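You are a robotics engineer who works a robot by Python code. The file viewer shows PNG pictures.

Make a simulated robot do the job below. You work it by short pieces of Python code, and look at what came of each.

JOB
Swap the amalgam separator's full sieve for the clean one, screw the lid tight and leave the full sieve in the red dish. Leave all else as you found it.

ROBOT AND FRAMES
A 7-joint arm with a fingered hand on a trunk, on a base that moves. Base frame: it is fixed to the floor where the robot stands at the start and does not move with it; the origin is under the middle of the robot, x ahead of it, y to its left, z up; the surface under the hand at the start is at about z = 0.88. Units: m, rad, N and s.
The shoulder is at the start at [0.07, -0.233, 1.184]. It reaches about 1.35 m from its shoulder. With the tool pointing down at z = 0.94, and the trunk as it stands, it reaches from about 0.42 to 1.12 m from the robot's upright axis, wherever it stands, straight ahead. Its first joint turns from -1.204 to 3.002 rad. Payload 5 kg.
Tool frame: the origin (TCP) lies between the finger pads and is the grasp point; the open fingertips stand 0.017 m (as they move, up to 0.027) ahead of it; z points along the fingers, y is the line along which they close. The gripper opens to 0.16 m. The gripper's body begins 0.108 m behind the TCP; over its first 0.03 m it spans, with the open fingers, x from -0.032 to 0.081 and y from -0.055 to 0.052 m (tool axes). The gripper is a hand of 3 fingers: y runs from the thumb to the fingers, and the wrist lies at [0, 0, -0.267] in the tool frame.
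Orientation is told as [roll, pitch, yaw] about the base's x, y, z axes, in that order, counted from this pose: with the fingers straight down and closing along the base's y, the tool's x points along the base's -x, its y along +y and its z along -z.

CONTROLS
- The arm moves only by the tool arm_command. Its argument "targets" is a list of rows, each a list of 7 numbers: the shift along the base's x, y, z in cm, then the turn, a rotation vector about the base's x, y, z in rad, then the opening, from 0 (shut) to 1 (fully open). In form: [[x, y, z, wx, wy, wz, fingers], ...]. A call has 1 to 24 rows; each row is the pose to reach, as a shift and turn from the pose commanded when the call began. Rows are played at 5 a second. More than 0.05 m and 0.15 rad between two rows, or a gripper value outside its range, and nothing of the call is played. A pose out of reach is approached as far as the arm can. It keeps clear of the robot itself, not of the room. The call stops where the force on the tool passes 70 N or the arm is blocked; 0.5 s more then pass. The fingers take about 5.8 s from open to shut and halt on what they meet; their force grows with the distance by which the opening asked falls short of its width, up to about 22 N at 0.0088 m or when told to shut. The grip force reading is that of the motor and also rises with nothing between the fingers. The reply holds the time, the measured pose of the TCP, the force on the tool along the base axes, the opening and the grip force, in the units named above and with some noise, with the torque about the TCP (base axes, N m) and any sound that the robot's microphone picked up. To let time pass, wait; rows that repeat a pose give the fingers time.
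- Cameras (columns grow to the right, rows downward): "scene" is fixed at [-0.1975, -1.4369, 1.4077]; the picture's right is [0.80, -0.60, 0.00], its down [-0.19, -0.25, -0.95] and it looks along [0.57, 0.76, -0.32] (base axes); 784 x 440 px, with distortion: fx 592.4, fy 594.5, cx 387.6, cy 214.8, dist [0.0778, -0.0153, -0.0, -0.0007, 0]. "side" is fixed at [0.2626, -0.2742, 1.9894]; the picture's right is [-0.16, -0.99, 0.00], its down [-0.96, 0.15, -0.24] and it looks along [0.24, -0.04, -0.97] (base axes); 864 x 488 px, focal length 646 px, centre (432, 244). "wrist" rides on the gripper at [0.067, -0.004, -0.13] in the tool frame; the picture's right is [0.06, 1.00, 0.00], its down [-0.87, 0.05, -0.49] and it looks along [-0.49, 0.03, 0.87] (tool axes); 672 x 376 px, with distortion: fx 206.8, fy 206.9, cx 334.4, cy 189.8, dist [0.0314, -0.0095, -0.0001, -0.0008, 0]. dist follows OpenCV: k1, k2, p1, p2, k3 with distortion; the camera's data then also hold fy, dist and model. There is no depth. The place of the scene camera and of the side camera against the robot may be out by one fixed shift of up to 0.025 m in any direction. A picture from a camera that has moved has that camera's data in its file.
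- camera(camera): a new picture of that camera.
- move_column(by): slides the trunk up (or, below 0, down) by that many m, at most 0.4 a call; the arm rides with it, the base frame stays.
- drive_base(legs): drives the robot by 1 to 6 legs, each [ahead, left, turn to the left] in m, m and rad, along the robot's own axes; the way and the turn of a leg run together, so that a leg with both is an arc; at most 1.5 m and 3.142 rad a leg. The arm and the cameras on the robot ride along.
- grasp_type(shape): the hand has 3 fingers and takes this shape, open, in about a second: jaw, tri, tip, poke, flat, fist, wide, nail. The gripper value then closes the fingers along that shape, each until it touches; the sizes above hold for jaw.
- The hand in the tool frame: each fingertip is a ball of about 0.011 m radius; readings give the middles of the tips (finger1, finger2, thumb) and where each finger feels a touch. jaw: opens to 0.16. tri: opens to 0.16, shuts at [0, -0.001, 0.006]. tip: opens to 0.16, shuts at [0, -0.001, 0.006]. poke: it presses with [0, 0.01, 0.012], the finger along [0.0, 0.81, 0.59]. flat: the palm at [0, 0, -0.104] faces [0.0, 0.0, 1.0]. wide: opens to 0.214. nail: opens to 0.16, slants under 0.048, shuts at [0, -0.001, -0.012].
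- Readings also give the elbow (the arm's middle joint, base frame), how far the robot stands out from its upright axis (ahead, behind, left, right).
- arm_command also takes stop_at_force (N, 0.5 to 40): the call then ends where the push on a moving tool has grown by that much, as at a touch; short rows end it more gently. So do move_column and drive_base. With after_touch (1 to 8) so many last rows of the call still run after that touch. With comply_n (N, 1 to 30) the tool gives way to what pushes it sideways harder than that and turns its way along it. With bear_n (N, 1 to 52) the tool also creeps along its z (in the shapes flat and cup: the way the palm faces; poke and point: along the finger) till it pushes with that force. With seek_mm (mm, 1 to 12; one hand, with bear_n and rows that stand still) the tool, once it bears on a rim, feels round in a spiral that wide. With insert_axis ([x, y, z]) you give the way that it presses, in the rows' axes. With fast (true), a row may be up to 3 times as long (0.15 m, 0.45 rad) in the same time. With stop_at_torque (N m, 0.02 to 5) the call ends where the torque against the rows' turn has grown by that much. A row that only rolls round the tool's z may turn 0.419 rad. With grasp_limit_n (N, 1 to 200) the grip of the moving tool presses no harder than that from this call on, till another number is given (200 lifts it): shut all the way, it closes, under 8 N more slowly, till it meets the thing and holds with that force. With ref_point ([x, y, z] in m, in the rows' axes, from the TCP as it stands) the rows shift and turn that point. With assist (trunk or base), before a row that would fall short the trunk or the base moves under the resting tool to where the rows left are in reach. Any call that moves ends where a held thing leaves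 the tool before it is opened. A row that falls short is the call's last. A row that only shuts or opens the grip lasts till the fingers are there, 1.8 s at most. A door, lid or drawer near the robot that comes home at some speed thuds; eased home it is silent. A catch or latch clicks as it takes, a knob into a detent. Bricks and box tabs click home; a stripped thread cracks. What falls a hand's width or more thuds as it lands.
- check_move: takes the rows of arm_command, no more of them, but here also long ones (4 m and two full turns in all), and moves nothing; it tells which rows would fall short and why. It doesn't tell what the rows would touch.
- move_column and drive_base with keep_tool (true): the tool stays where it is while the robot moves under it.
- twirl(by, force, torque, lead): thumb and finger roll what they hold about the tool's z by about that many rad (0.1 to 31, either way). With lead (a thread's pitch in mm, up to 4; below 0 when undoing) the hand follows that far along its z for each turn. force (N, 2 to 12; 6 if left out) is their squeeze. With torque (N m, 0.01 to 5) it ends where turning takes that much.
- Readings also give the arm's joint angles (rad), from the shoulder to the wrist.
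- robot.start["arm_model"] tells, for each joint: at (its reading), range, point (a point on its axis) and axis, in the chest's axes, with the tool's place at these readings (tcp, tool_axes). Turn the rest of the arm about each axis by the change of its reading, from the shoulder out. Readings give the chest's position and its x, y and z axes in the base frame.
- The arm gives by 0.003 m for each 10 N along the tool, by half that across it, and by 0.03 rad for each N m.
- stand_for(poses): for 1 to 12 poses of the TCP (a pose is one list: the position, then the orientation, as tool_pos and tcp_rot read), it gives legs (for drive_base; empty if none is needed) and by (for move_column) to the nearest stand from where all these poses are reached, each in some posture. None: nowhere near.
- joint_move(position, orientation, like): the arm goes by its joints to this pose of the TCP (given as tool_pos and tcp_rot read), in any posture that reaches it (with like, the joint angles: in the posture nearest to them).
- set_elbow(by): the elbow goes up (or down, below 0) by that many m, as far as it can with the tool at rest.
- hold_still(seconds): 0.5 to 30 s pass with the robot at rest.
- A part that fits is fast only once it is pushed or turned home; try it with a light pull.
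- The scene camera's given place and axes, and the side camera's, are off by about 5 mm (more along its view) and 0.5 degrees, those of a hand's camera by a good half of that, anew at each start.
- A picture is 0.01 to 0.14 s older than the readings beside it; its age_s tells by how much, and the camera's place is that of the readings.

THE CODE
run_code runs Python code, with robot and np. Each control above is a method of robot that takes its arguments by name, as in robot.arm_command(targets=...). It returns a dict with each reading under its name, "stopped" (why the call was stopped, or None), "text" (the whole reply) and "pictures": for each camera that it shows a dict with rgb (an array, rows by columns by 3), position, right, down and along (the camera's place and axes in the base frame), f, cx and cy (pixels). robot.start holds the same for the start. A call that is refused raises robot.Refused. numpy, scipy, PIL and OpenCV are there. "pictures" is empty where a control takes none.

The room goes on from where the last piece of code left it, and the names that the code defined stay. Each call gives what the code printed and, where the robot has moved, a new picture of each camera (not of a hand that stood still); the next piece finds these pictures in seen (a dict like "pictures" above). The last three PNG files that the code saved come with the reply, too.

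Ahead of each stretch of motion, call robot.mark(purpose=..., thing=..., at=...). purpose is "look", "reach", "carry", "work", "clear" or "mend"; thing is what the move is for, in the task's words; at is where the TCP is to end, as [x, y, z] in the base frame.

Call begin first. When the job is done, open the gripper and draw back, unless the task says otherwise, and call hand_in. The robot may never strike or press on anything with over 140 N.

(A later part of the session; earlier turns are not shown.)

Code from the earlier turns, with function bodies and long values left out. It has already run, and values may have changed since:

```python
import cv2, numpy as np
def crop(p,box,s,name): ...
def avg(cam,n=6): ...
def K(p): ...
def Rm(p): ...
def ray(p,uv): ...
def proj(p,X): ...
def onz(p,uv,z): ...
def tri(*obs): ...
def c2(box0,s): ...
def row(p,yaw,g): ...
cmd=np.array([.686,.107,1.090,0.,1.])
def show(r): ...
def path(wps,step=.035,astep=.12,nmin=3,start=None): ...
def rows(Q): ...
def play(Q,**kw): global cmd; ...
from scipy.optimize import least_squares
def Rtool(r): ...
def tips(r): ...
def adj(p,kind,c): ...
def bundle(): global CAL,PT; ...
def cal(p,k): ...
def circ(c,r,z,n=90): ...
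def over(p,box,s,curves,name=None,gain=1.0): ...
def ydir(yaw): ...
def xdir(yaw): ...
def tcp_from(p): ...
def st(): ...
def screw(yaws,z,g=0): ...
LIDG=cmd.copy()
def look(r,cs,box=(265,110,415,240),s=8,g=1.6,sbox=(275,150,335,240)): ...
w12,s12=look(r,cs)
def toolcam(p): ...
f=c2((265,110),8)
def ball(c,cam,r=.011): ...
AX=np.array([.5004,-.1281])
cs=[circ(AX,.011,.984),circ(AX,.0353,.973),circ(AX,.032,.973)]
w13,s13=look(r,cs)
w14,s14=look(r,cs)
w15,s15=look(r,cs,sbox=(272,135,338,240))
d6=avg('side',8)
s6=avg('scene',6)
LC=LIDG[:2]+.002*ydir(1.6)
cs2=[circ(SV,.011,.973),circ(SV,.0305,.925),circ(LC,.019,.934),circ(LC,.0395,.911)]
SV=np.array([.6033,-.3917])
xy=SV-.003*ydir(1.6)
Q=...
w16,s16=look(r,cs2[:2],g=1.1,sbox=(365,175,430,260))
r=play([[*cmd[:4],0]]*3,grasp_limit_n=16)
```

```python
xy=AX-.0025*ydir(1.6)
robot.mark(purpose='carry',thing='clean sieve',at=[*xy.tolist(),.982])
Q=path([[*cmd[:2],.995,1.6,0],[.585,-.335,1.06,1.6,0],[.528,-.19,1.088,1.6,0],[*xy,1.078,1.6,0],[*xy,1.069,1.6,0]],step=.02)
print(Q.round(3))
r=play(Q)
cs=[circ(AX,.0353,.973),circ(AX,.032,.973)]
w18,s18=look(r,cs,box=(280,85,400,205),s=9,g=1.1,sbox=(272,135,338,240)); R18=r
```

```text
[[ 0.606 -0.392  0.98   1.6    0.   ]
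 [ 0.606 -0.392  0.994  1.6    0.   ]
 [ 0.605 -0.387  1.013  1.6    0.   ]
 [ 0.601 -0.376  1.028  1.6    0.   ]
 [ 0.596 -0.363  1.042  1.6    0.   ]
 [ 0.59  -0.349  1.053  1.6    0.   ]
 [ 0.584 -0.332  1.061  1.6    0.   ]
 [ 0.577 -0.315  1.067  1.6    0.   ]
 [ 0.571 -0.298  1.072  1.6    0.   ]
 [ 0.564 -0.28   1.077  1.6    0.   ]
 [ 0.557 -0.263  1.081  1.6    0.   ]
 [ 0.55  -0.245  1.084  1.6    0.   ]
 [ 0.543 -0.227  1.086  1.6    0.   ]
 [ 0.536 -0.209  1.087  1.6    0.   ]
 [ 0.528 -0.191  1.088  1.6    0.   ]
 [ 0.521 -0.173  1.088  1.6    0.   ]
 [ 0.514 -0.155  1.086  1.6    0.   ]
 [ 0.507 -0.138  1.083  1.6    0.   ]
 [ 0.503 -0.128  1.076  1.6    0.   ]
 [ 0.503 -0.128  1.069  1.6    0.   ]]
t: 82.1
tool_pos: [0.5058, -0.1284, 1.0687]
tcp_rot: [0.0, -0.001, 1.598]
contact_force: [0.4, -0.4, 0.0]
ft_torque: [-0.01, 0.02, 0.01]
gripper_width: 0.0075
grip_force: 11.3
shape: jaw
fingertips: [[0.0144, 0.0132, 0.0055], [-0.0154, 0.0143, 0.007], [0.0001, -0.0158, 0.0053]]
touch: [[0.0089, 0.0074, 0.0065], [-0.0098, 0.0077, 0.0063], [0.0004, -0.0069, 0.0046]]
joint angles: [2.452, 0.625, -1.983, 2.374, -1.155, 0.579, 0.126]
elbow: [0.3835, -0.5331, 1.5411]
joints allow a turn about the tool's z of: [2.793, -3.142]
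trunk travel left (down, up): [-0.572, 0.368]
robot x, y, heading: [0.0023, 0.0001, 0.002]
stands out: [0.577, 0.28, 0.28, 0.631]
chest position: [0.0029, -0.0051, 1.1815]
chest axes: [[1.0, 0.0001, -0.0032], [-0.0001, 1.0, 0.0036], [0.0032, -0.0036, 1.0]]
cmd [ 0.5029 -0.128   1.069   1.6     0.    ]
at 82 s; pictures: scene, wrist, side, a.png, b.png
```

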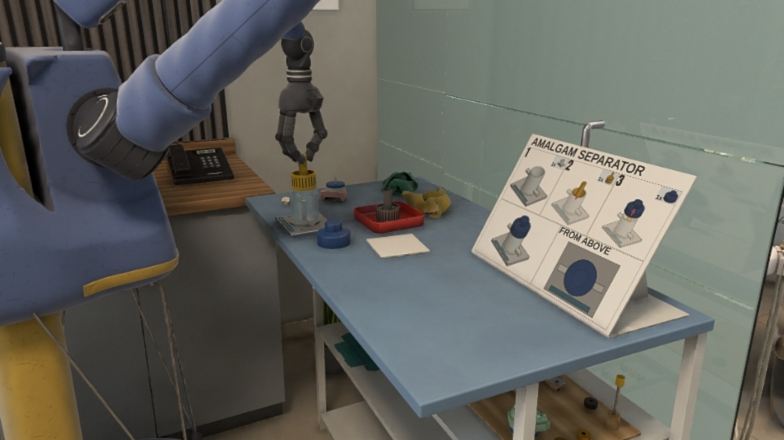

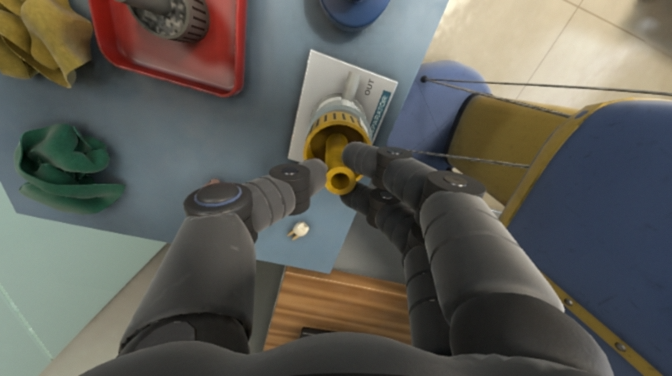

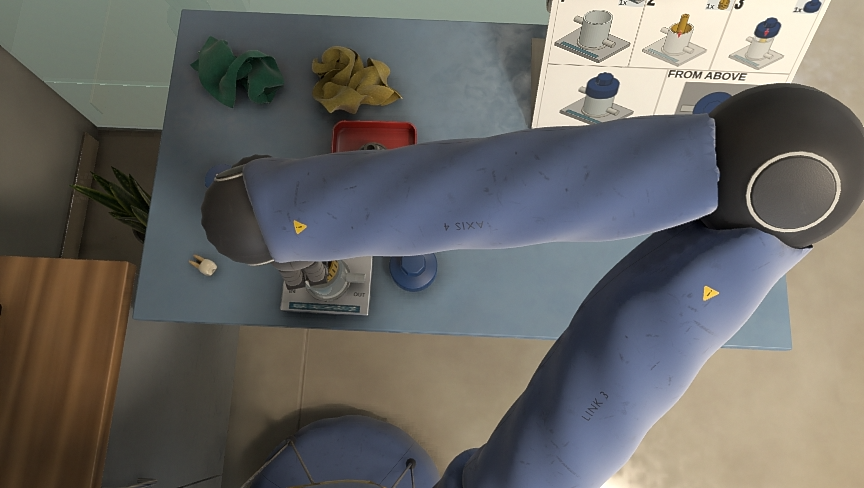

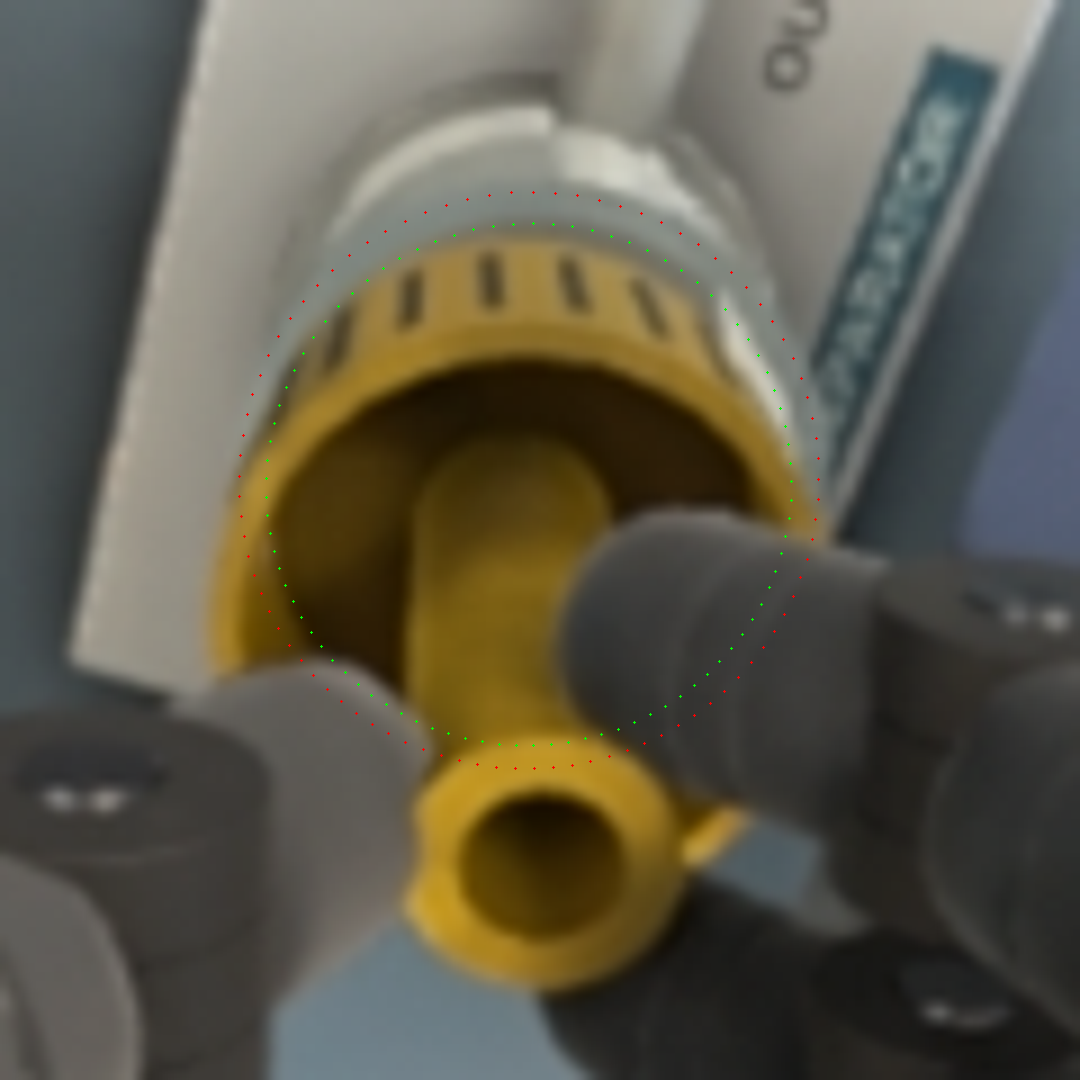

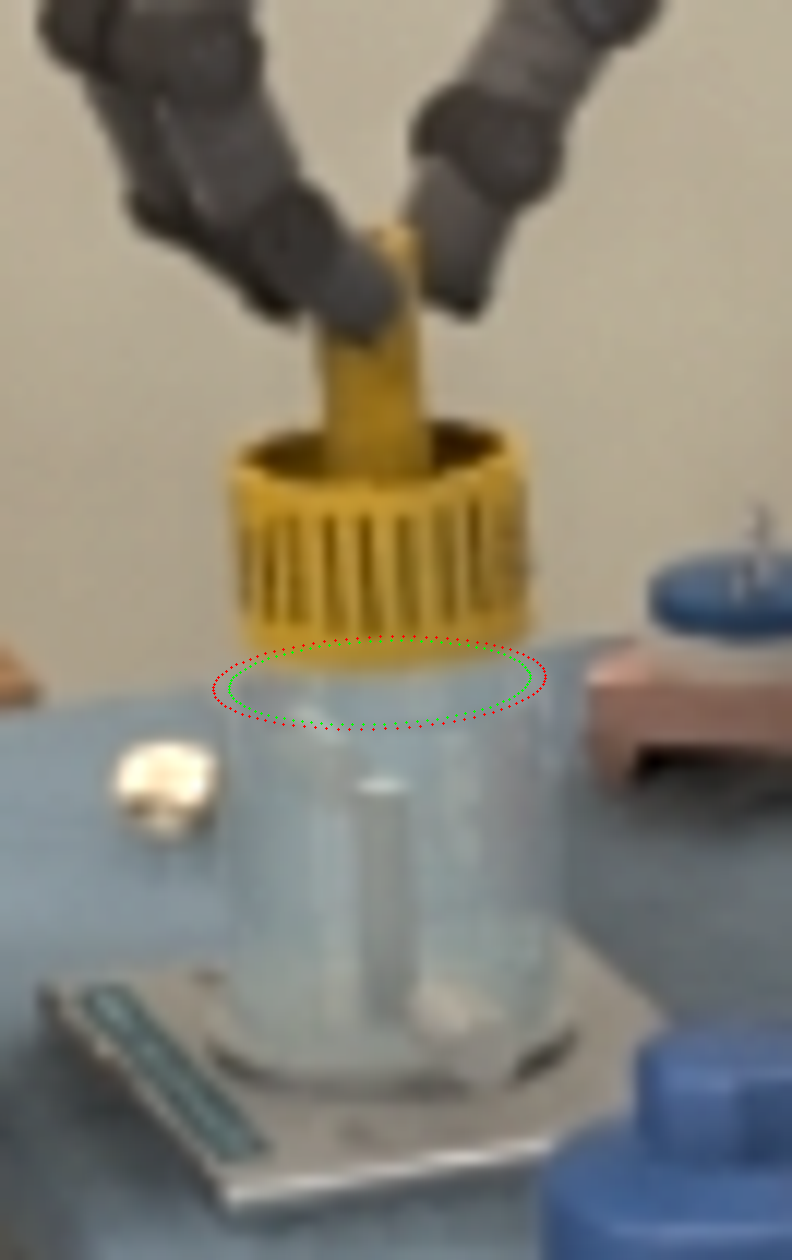

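```python
from scipy.ndimage import map_coordinates, gaussian_filter
def edgefit(p,cam,c,r,z,arcs,chan,sign,fitr=False,span=.003):
    I=gaussian_filter(chan(p['rgb'].astype(float)),.5); pts=[]
    for a0,a1 in arcs:
        for t in np.radians(np.arange(a0,a1,3)):
            rr=np.linspace(r-span,r+span,41); X=np.c_[c[0]+rr*np.cos(t),c[1]+rr*np.sin(t),np.full(41,z)]
            u=proj(cam,X); v=map_coordinates(I,[u[:,1],u[:,0]],order=3); i=np.argmax(sign*np.gradient(v)); pts.append(X[i])
    pts=np.array(pts)
    s=least_squares(lambda x:(np.hypot(pts[:,0]-x[0],pts[:,1]-x[1])-(x[2] if fitr else r))*3000,[c[0],c[1],r],loss='soft_l1')
    return s.x,pts
yel=lambda I:I[...,0]-I[...,2]
# plate edges -> camera-relative pose of the cup
def plate_corners(p):
    cam=cal(p,'wrist'); I=gaussian_filter(p['rgb'].astype(float)[...,0],.5); out=[]
    for (A_,B_,t0,t1) in [('pFR','pNR',.1,.9),('pFR','pFL',.1,.7)]:
        A_,B_=PT[A_],PT[B_]; d=(B_-A_)/np.linalg.norm(B_-A_); n=np.array([-d[1],d[0],0]); n*=np.sign(n[:2]@(A_[:2]-AX)); o=[]
        for t in np.linspace(t0,t1,20):
            ss=np.linspace(-.006,.006,61); u=proj(cam,A_+(B_-A_)*t+ss[:,None]*n); v=map_coordinates(I,[u[:,1],u[:,0]],order=3); o.append(ss[np.argmin(np.gradient(v))])
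        out.append((n[:2].round(2).tolist(),round(float(np.median(o)),4)))
    return out
for n,w_ in dict(w12=w12,w13=w13,w14=w14,w15=w15,w18=w18).items(): print(n,plate_corners(w_),tcp_from(w_)[0].round(4))
c18=cal(w18,'wrist'); zt=tcp_from(w18)[0][2]
x1,p1=edgefit(w16,cal(w16,'wrist'),SV,.0305,.925,[(-170,-10),(20,55),(130,150)],yel,-1,True,.002); print('on napkin rim',x1)
x2,p2=edgefit(w16,cal(w16,'wrist'),SV,.0305,.886,[(-140,-40)],yel,-1); print('on napkin bottom',x2, 'top',onz(cal(w16,'wrist'),f(602,565),.973))
x3,p3=edgefit(w18,c18,AX+[.002,0],.0305,zt-.086,[(-125,-40)],yel,-1); print('held bottom',x3,'top',onz(c18,c2((280,85),9)(543,866),zt+.001))
x4,p4=edgefit(w15,cal(w15,'wrist'),AX,.0305,tcp_from(w15)[0][2]-.0855,[(-120,-40)],lambda I:I[...,2],1); print('full bottom',x4)
over(c18,(280,85,400,205),9,[p3,circ(x3,.0305,zt-.086),circ(x3,.0305,zt-.047),circ(AX,.0353,.973)],'a.png',1.3)
over(cal(w15,'wrist'),(280,85,400,205),9,[p4,circ(AX,.0353,.973)],'b.png',1.3);
```

```text
w12 [([-0.2, -0.98], -0.0004), ([0.98, -0.21], 0.001)] [ 0.5012 -0.1282  1.0115]
w13 [([-0.2, -0.98], 0.0), ([0.98, -0.21], -0.0006)] [ 0.501  -0.129   0.9859]
w14 [([-0.2, -0.98], -0.0001), ([0.98, -0.21], -0.0006)] [ 0.502  -0.1274  0.9812]
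w15 [([-0.2, -0.98], -0.0004), ([0.98, -0.21], -0.0004)] [ 0.5039 -0.1268  1.0762]
w18 [([-0.2, -0.98], 0.0004), ([0.98, -0.21], -0.0001)] [ 0.5033 -0.1279  1.0675]
on napkin rim [ 0.60258148 -0.39260038  0.03069058]
on napkin bottom [ 0.60325968 -0.39219942  0.0305    ] top [ 0.60282354 -0.39327181  0.973     ]
held bottom [ 0.50229363 -0.12921481  0.0305    ] top [ 0.50098606 -0.12726752  1.06848773]
full bottom [ 0.50146567 -0.12800545  0.0305    ]
at 82 s; pictures: a.png, b.png
```

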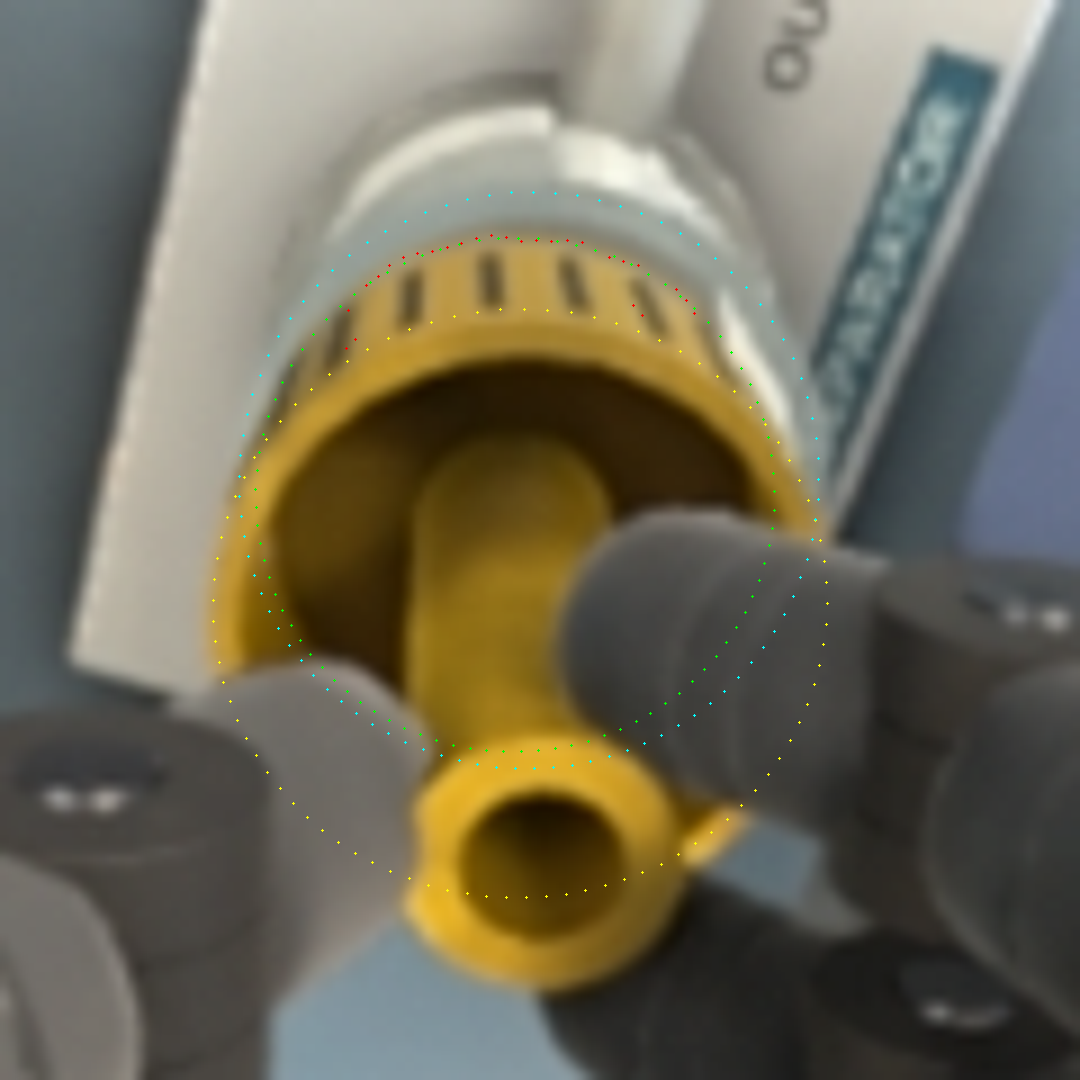

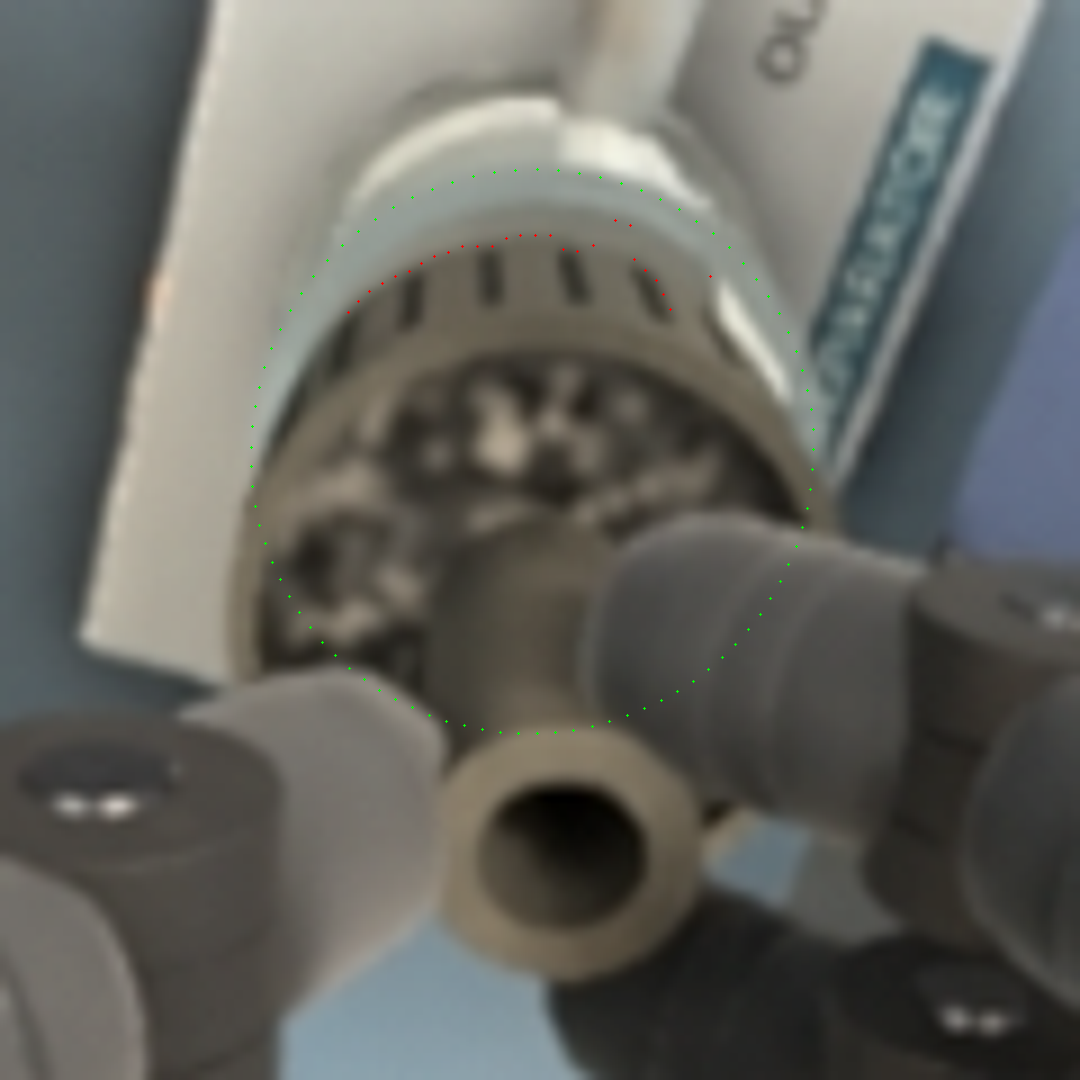

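```python
xy=cmd[:2]+[-.0016,.0006]
robot.mark(purpose='carry',thing='clean sieve',at=[*xy.tolist(),.982])
zs=[1.067,1.064,1.061,1.059,1.057,1.054,1.049,1.044,1.04,1.037,1.034,1.03,1.022,1.014,1.006,.998,.992,.988,.986,.984,.982,.980]
r=play([[*xy,z,1.6,0] for z in zs],stop_at_force=2.5)
w19,s19=look(r,cs+[circ(AX,.011,.984)],box=(280,85,400,205),s=9,g=1.1,sbox=(272,135,338,240)); R19=r
```

```text
t: 87.2
tool_pos: [0.5027, -0.1279, 0.9863]
tcp_rot: [0.0, 0.001, 1.598]
contact_force: [1.7, -1.4, -0.6]
ft_torque: [0.01, -0.03, 0.01]
gripper_width: 0.0074
grip_force: 13.6
shape: jaw
fingertips: [[0.0144, 0.0132, 0.0055], [-0.0154, 0.0143, 0.007], [0.0001, -0.0158, 0.0053]]
touch: [[0.009, 0.0075, 0.0062], [-0.0095, 0.0082, 0.0056], [-0.0002, -0.0074, 0.005]]
joint angles: [2.33, 0.6, -2.035, 2.426, -1.11, 0.398, 0.175]
elbow: [0.4289, -0.5222, 1.5025]
joints allow a turn about the tool's z of: [2.793, -3.142]
trunk travel left (down, up): [-0.573, 0.367]
robot x, y, heading: [0.0023, 0.0001, 0.002]
stands out: [0.575, 0.28, 0.28, 0.622]
chest position: [0.0042, -0.0048, 1.1824]
chest axes: [[1.0, 0.0, -0.0037], [0.0, 1.0, 0.0037], [0.0037, -0.0037, 1.0]]
stopped in row 20: the force on the tool changed by as much as was asked; the commanded pose now lies on the row's line, as far along as the tool got
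!! cmd must be re-synced
cmd [ 0.5027 -0.1279  0.9863  1.598   0.    ]
at 87 s; pictures: scene, wrist, side, a.png, b.png
```

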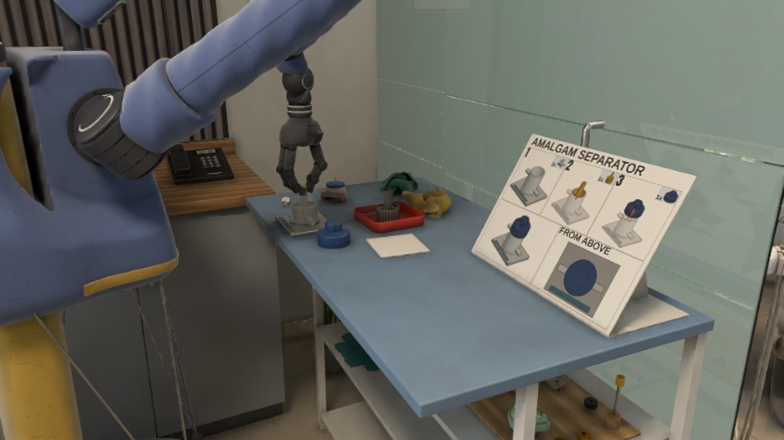

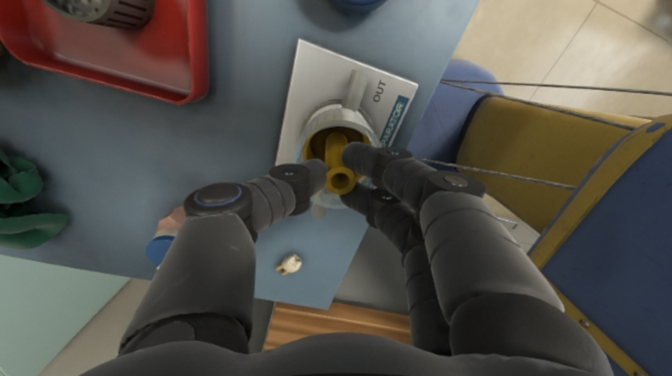

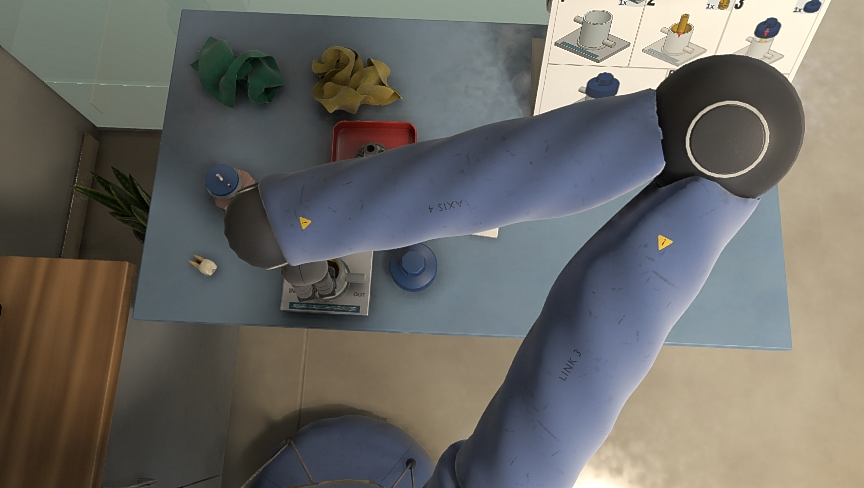

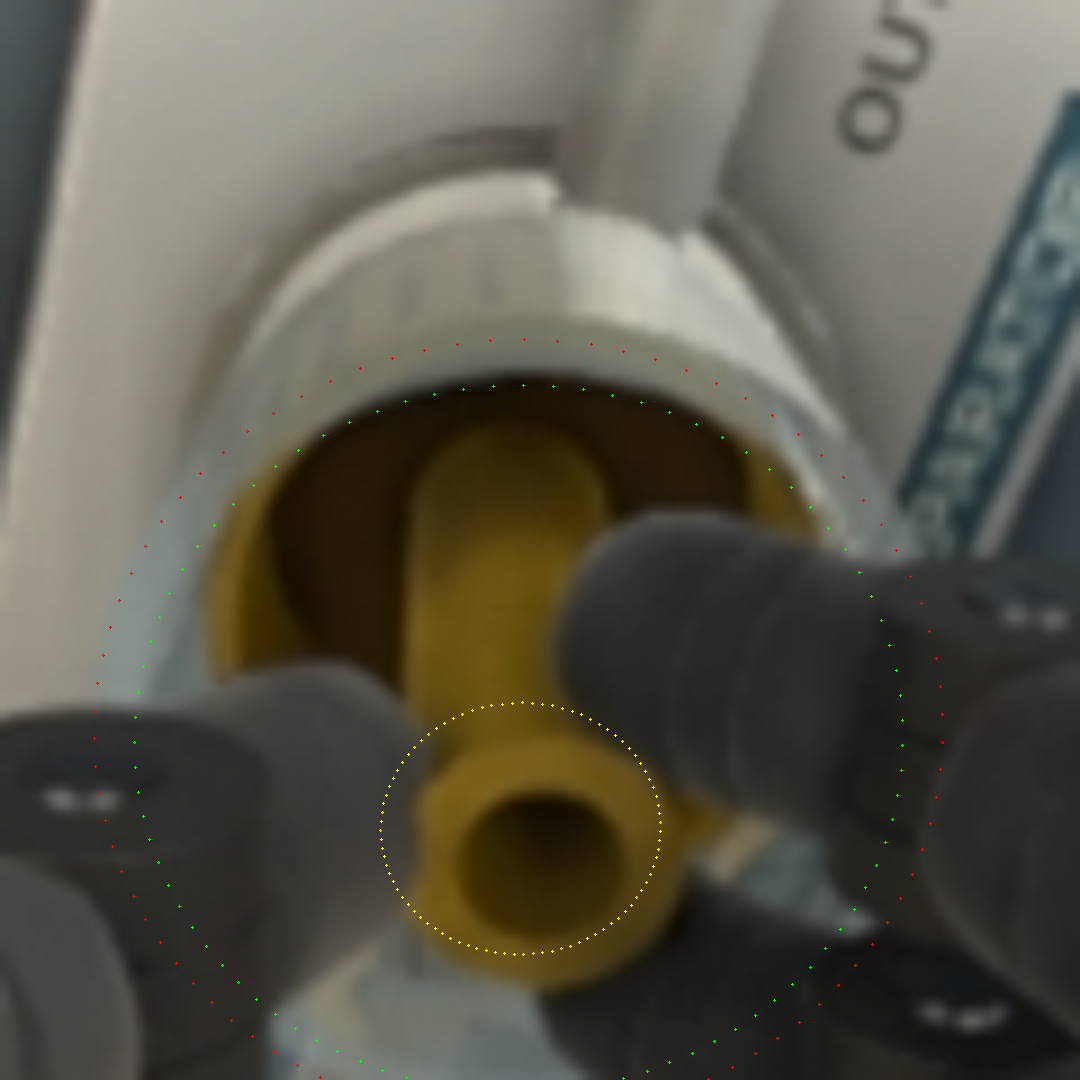

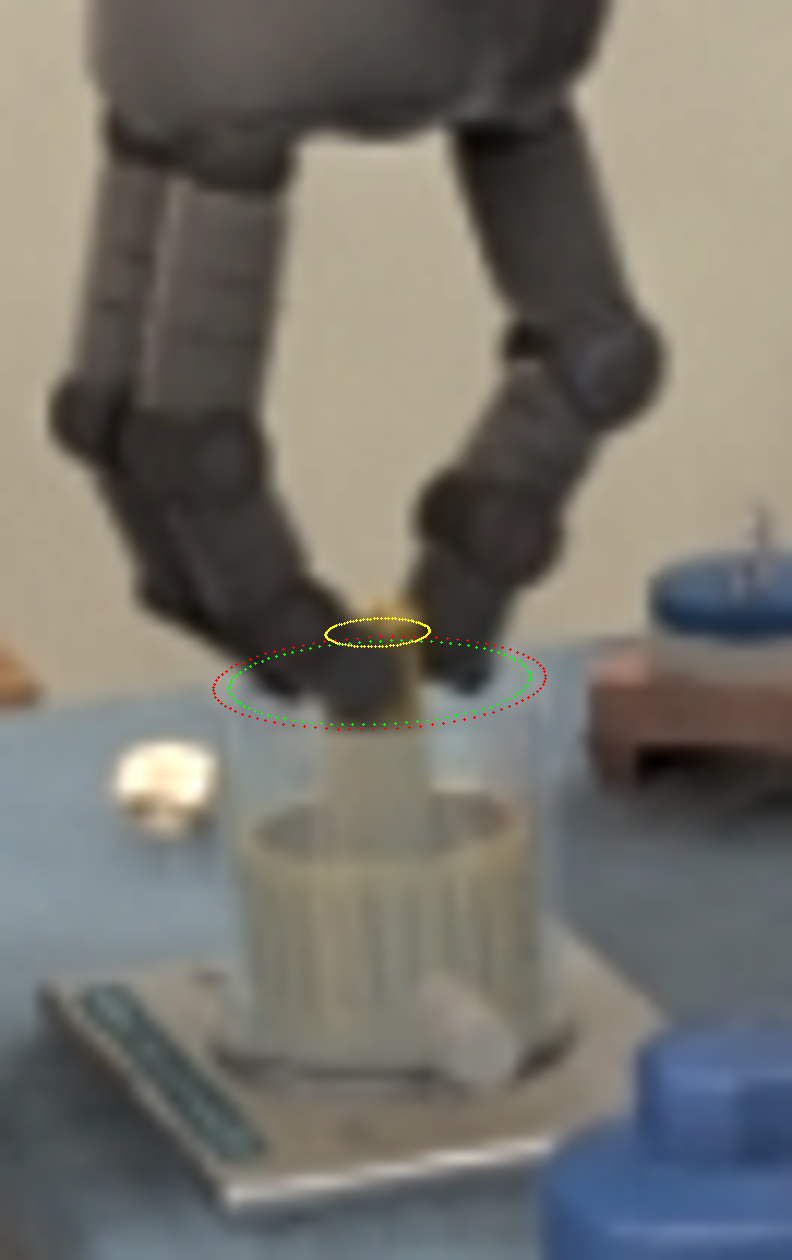

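```python
cmd[3]=1.6
xy=cmd[:2]+[.0011,-.0008]
robot.mark(purpose='carry',thing='clean sieve',at=[*xy.tolist(),.982])
r=play([[*xy,z,1.6,0] for z in [.9855,.9845,.9835,.9825,.9815,.9805,.9795]],stop_at_force=4.5)
w20,s20=look(r,cs+[circ(AX,.011,.984)],box=(280,85,400,205),s=9,g=1.1,sbox=(272,135,338,240)); R20=r
```

```text
t: 89.0
tool_pos: [0.5029, -0.1271, 0.9824]
tcp_rot: [0.002, -0.001, 1.598]
contact_force: [-1.7, -2.8, 1.8]
ft_torque: [0.03, 0.01, -0.01]
gripper_width: 0.0073
grip_force: 14.3
shape: jaw
fingertips: [[0.0144, 0.0132, 0.0055], [-0.0154, 0.0143, 0.007], [0.0001, -0.0158, 0.0053]]
touch: [[0.0093, 0.008, 0.006], [-0.0102, 0.0076, 0.0064], [-0.0004, -0.0064, 0.0043]]
joint angles: [2.323, 0.602, -2.037, 2.424, -1.11, 0.394, 0.171]
elbow: [0.4295, -0.5221, 1.5009]
joints allow a turn about the tool's z of: [2.793, -3.142]
trunk travel left (down, up): [-0.573, 0.367]
robot x, y, heading: [0.0023, 0.0001, 0.002]
stands out: [0.576, 0.28, 0.28, 0.622]
chest position: [0.0038, -0.0047, 1.1824]
chest axes: [[1.0, 0.0001, -0.0034], [0.0, 1.0, 0.0037], [0.0034, -0.0037, 1.0]]
stopped in row 6: the force on the tool changed by as much as was asked; the commanded pose now lies on the row's line, as far along as the tool got
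!! cmd must be re-synced
cmd [ 0.5029 -0.1271  0.9824  1.598   0.    ]
at 89 s; pictures: scene, wrist, side, a.png, b.png
```

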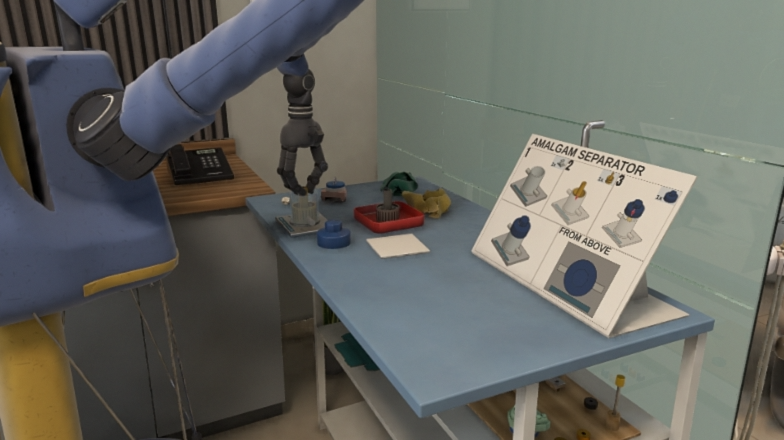

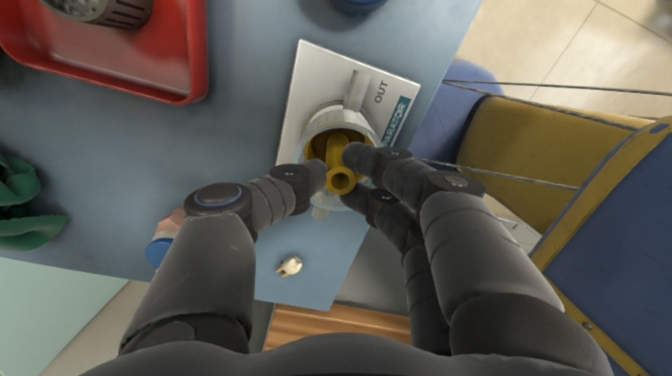

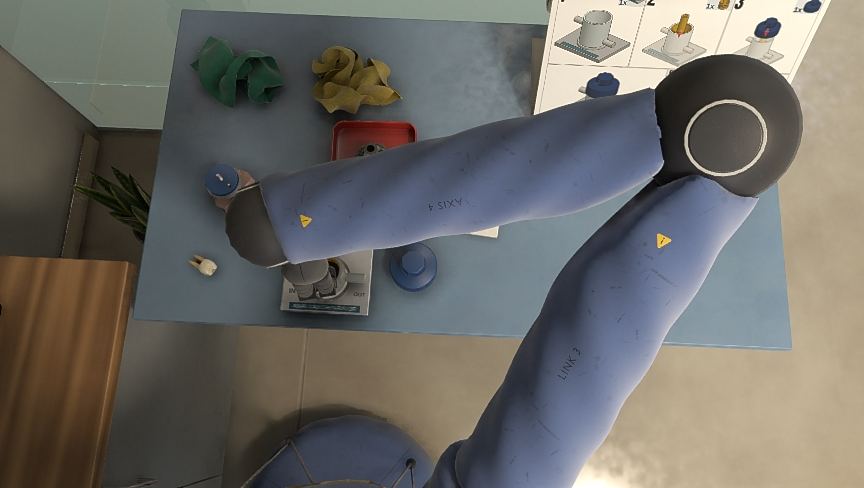

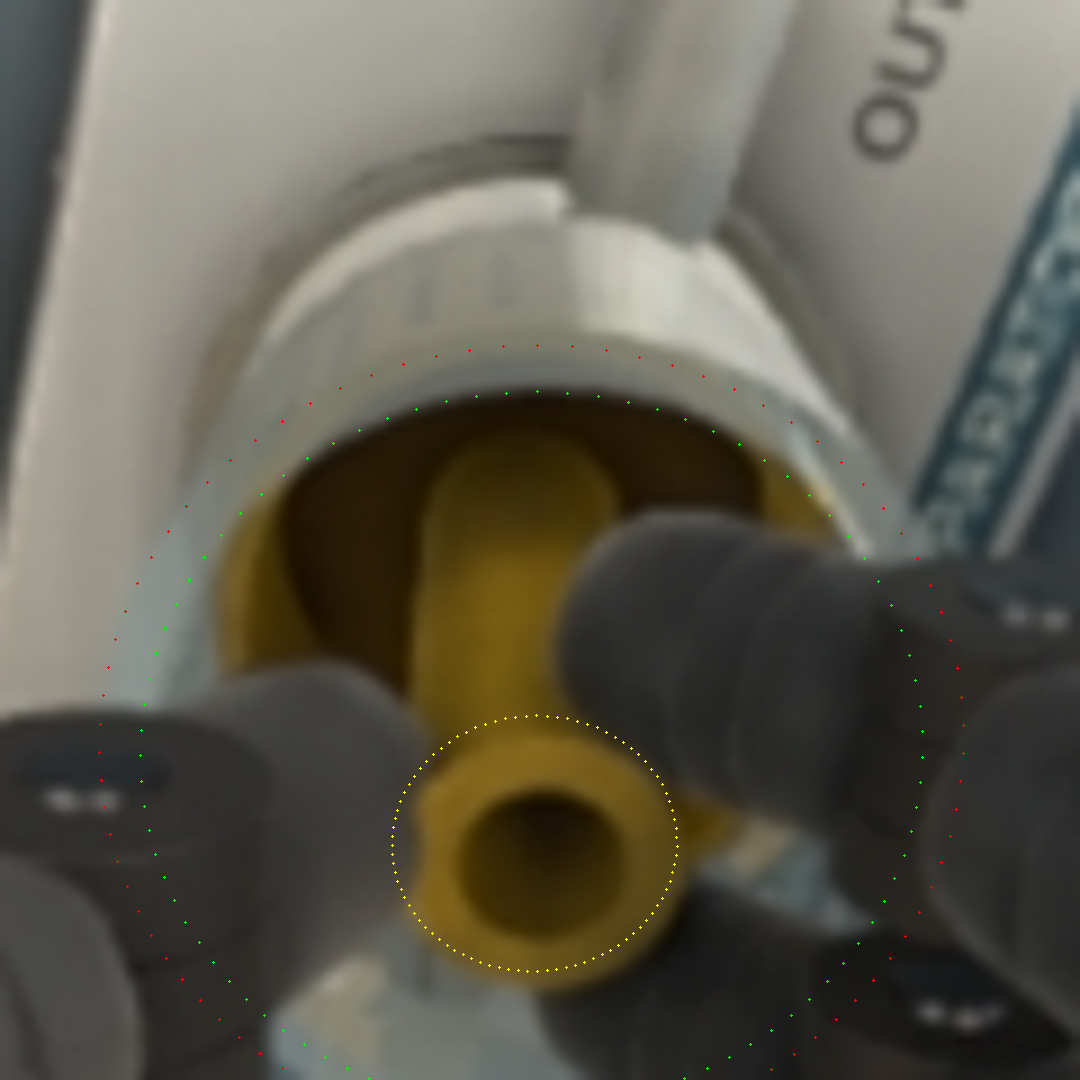

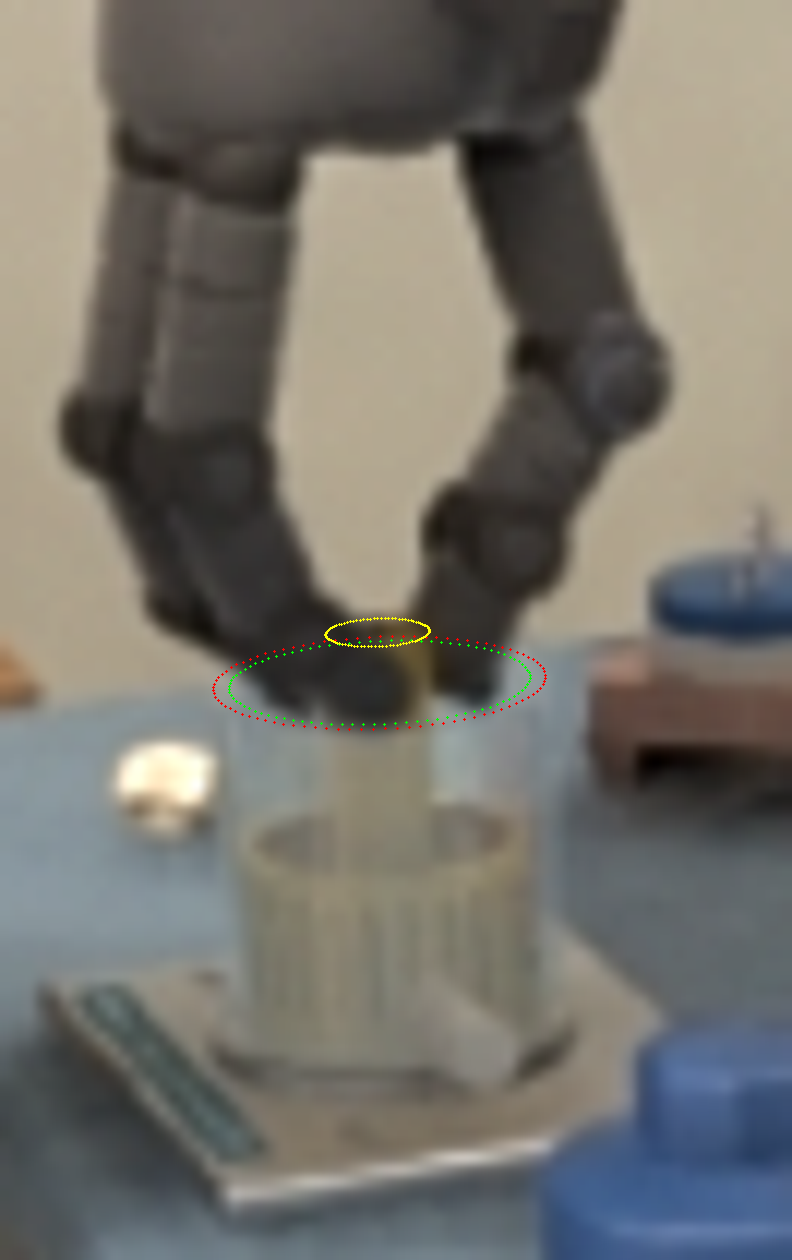

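```python
cmd[:]=[.5032,-.1275,.9824,1.6,0]
xy=cmd[:2]+[-.0003,-.0008]
robot.mark(purpose='clear',thing='clean sieve',at=[*xy.tolist(),1.0])
r=play([[*cmd[:4],.118],[*xy,.9835,1.6,.122],[*xy,.986,1.6,.14],[*xy,.990,1.6,.165],[*xy,.997,1.6,.195]],grasp_limit_n=200)
assert r['stopped'] is None
LG=np.array([.4992,-.2781])
robot.mark(purpose='reach',thing='lid',at=[*LG.tolist(),.905])
Q=path([[.503,-.134,1.012,1.6,.23],[.502,-.18,1.022,1.6,.35],[.5,-.25,.995,1.6,.52],[*LG,.945,1.6,.63],[*LG,.9055,1.6,.62]],step=.016)
print(Q.round(3))
r=play(Q)
LC=np.array([.4968,-.2781])
w21,s21=look(r,[circ(LC,.019,.934),circ(LC,.0395,.911),circ(LC,.0395,.882)],box=(250,100,430,345),s=5,g=1.5,sbox=(272,175,370,260)); R21=r
d7=avg('side',5); over(cal(d7,'side'),(290,240,355,305),13,cs+[circ(AX,.011,.984)],'c.png',1.3);
```

```text
t: 91.1
tool_pos: [0.5023, -0.1273, 0.9979]
tcp_rot: [0.0, -0.001, 1.598]
contact_force: [0.0, 0.4, 0.1]
ft_torque: [-0.02, 0.04, 0.0]
gripper_width: 0.0342
grip_force: 0.0
shape: jaw
fingertips: [[0.015, 0.0263, 0.0055], [-0.0151, 0.0277, 0.0059], [-0.0004, -0.0303, 0.0052]]
joint angles: [2.344, 0.611, -2.021, 2.419, -1.122, 0.426, 0.164]
elbow: [0.4248, -0.5268, 1.5048]
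joints allow a turn about the tool's z of: [2.793, -3.142]
trunk travel left (down, up): [-0.573, 0.367]
robot x, y, heading: [0.0023, 0.0001, 0.002]
stands out: [0.585, 0.28, 0.28, 0.625]
chest position: [0.0038, -0.0045, 1.1824]
chest axes: [[1.0, 0.0001, -0.0034], [-0.0001, 1.0, 0.0035], [0.0034, -0.0035, 1.0]]
cmd [ 0.5029 -0.1283  0.997   1.6     0.195 ]
[[ 0.503 -0.129  1.002  1.6    0.205]
 [ 0.503 -0.135  1.013  1.6    0.234]
 [ 0.503 -0.149  1.018  1.6    0.278]
 [ 0.502 -0.165  1.021  1.6    0.314]
 [ 0.502 -0.18   1.022  1.6    0.351]
 [ 0.502 -0.196  1.02   1.6    0.388]
 [ 0.501 -0.211  1.016  1.6    0.423]
 [ 0.501 -0.226  1.01   1.6    0.456]
 [ 0.5   -0.239  1.003  1.6    0.489]
 [ 0.5   -0.252  0.993  1.6    0.527]
 [ 0.5   -0.263  0.982  1.6    0.566]
 [ 0.499 -0.271  0.969  1.6    0.6  ]
 [ 0.499 -0.277  0.954  1.6    0.625]
 [ 0.499 -0.278  0.938  1.6    0.63 ]
 [ 0.499 -0.278  0.923  1.6    0.628]
 [ 0.499 -0.278  0.911  1.6    0.623]
 [ 0.499 -0.278  0.906  1.6    0.62 ]]
t: 94.9
tool_pos: [0.4986, -0.2788, 0.9062]
tcp_rot: [0.002, -0.001, 1.598]
contact_force: [0.5, 0.1, 0.2]
ft_torque: [-0.02, 0.0, 0.02]
gripper_width: 0.0979
grip_force: 0.1
shape: jaw
fingertips: [[0.0153, 0.0601, 0.0073], [-0.0157, 0.0596, 0.0058], [-0.0004, -0.0615, 0.0051]]
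joint angles: [2.285, 0.911, -2.225, 2.471, -1.213, 0.211, -0.141]
elbow: [0.3641, -0.6608, 1.4084]
joints allow a turn about the tool's z of: [3.142, -2.793]
trunk travel left (down, up): [-0.573, 0.367]
robot x, y, heading: [0.0023, 0.0001, 0.002]
stands out: [0.593, 0.28, 0.28, 0.759]
chest position: [0.0038, -0.0052, 1.1814]
chest axes: [[1.0, 0.0, -0.0033], [0.0001, 1.0, 0.0045], [0.0033, -0.0045, 1.0]]
cmd [ 0.4992 -0.2781  0.9055  1.6     0.62  ]
at 95 s; pictures: scene, wrist, side, a.png, b.png, c.png
```

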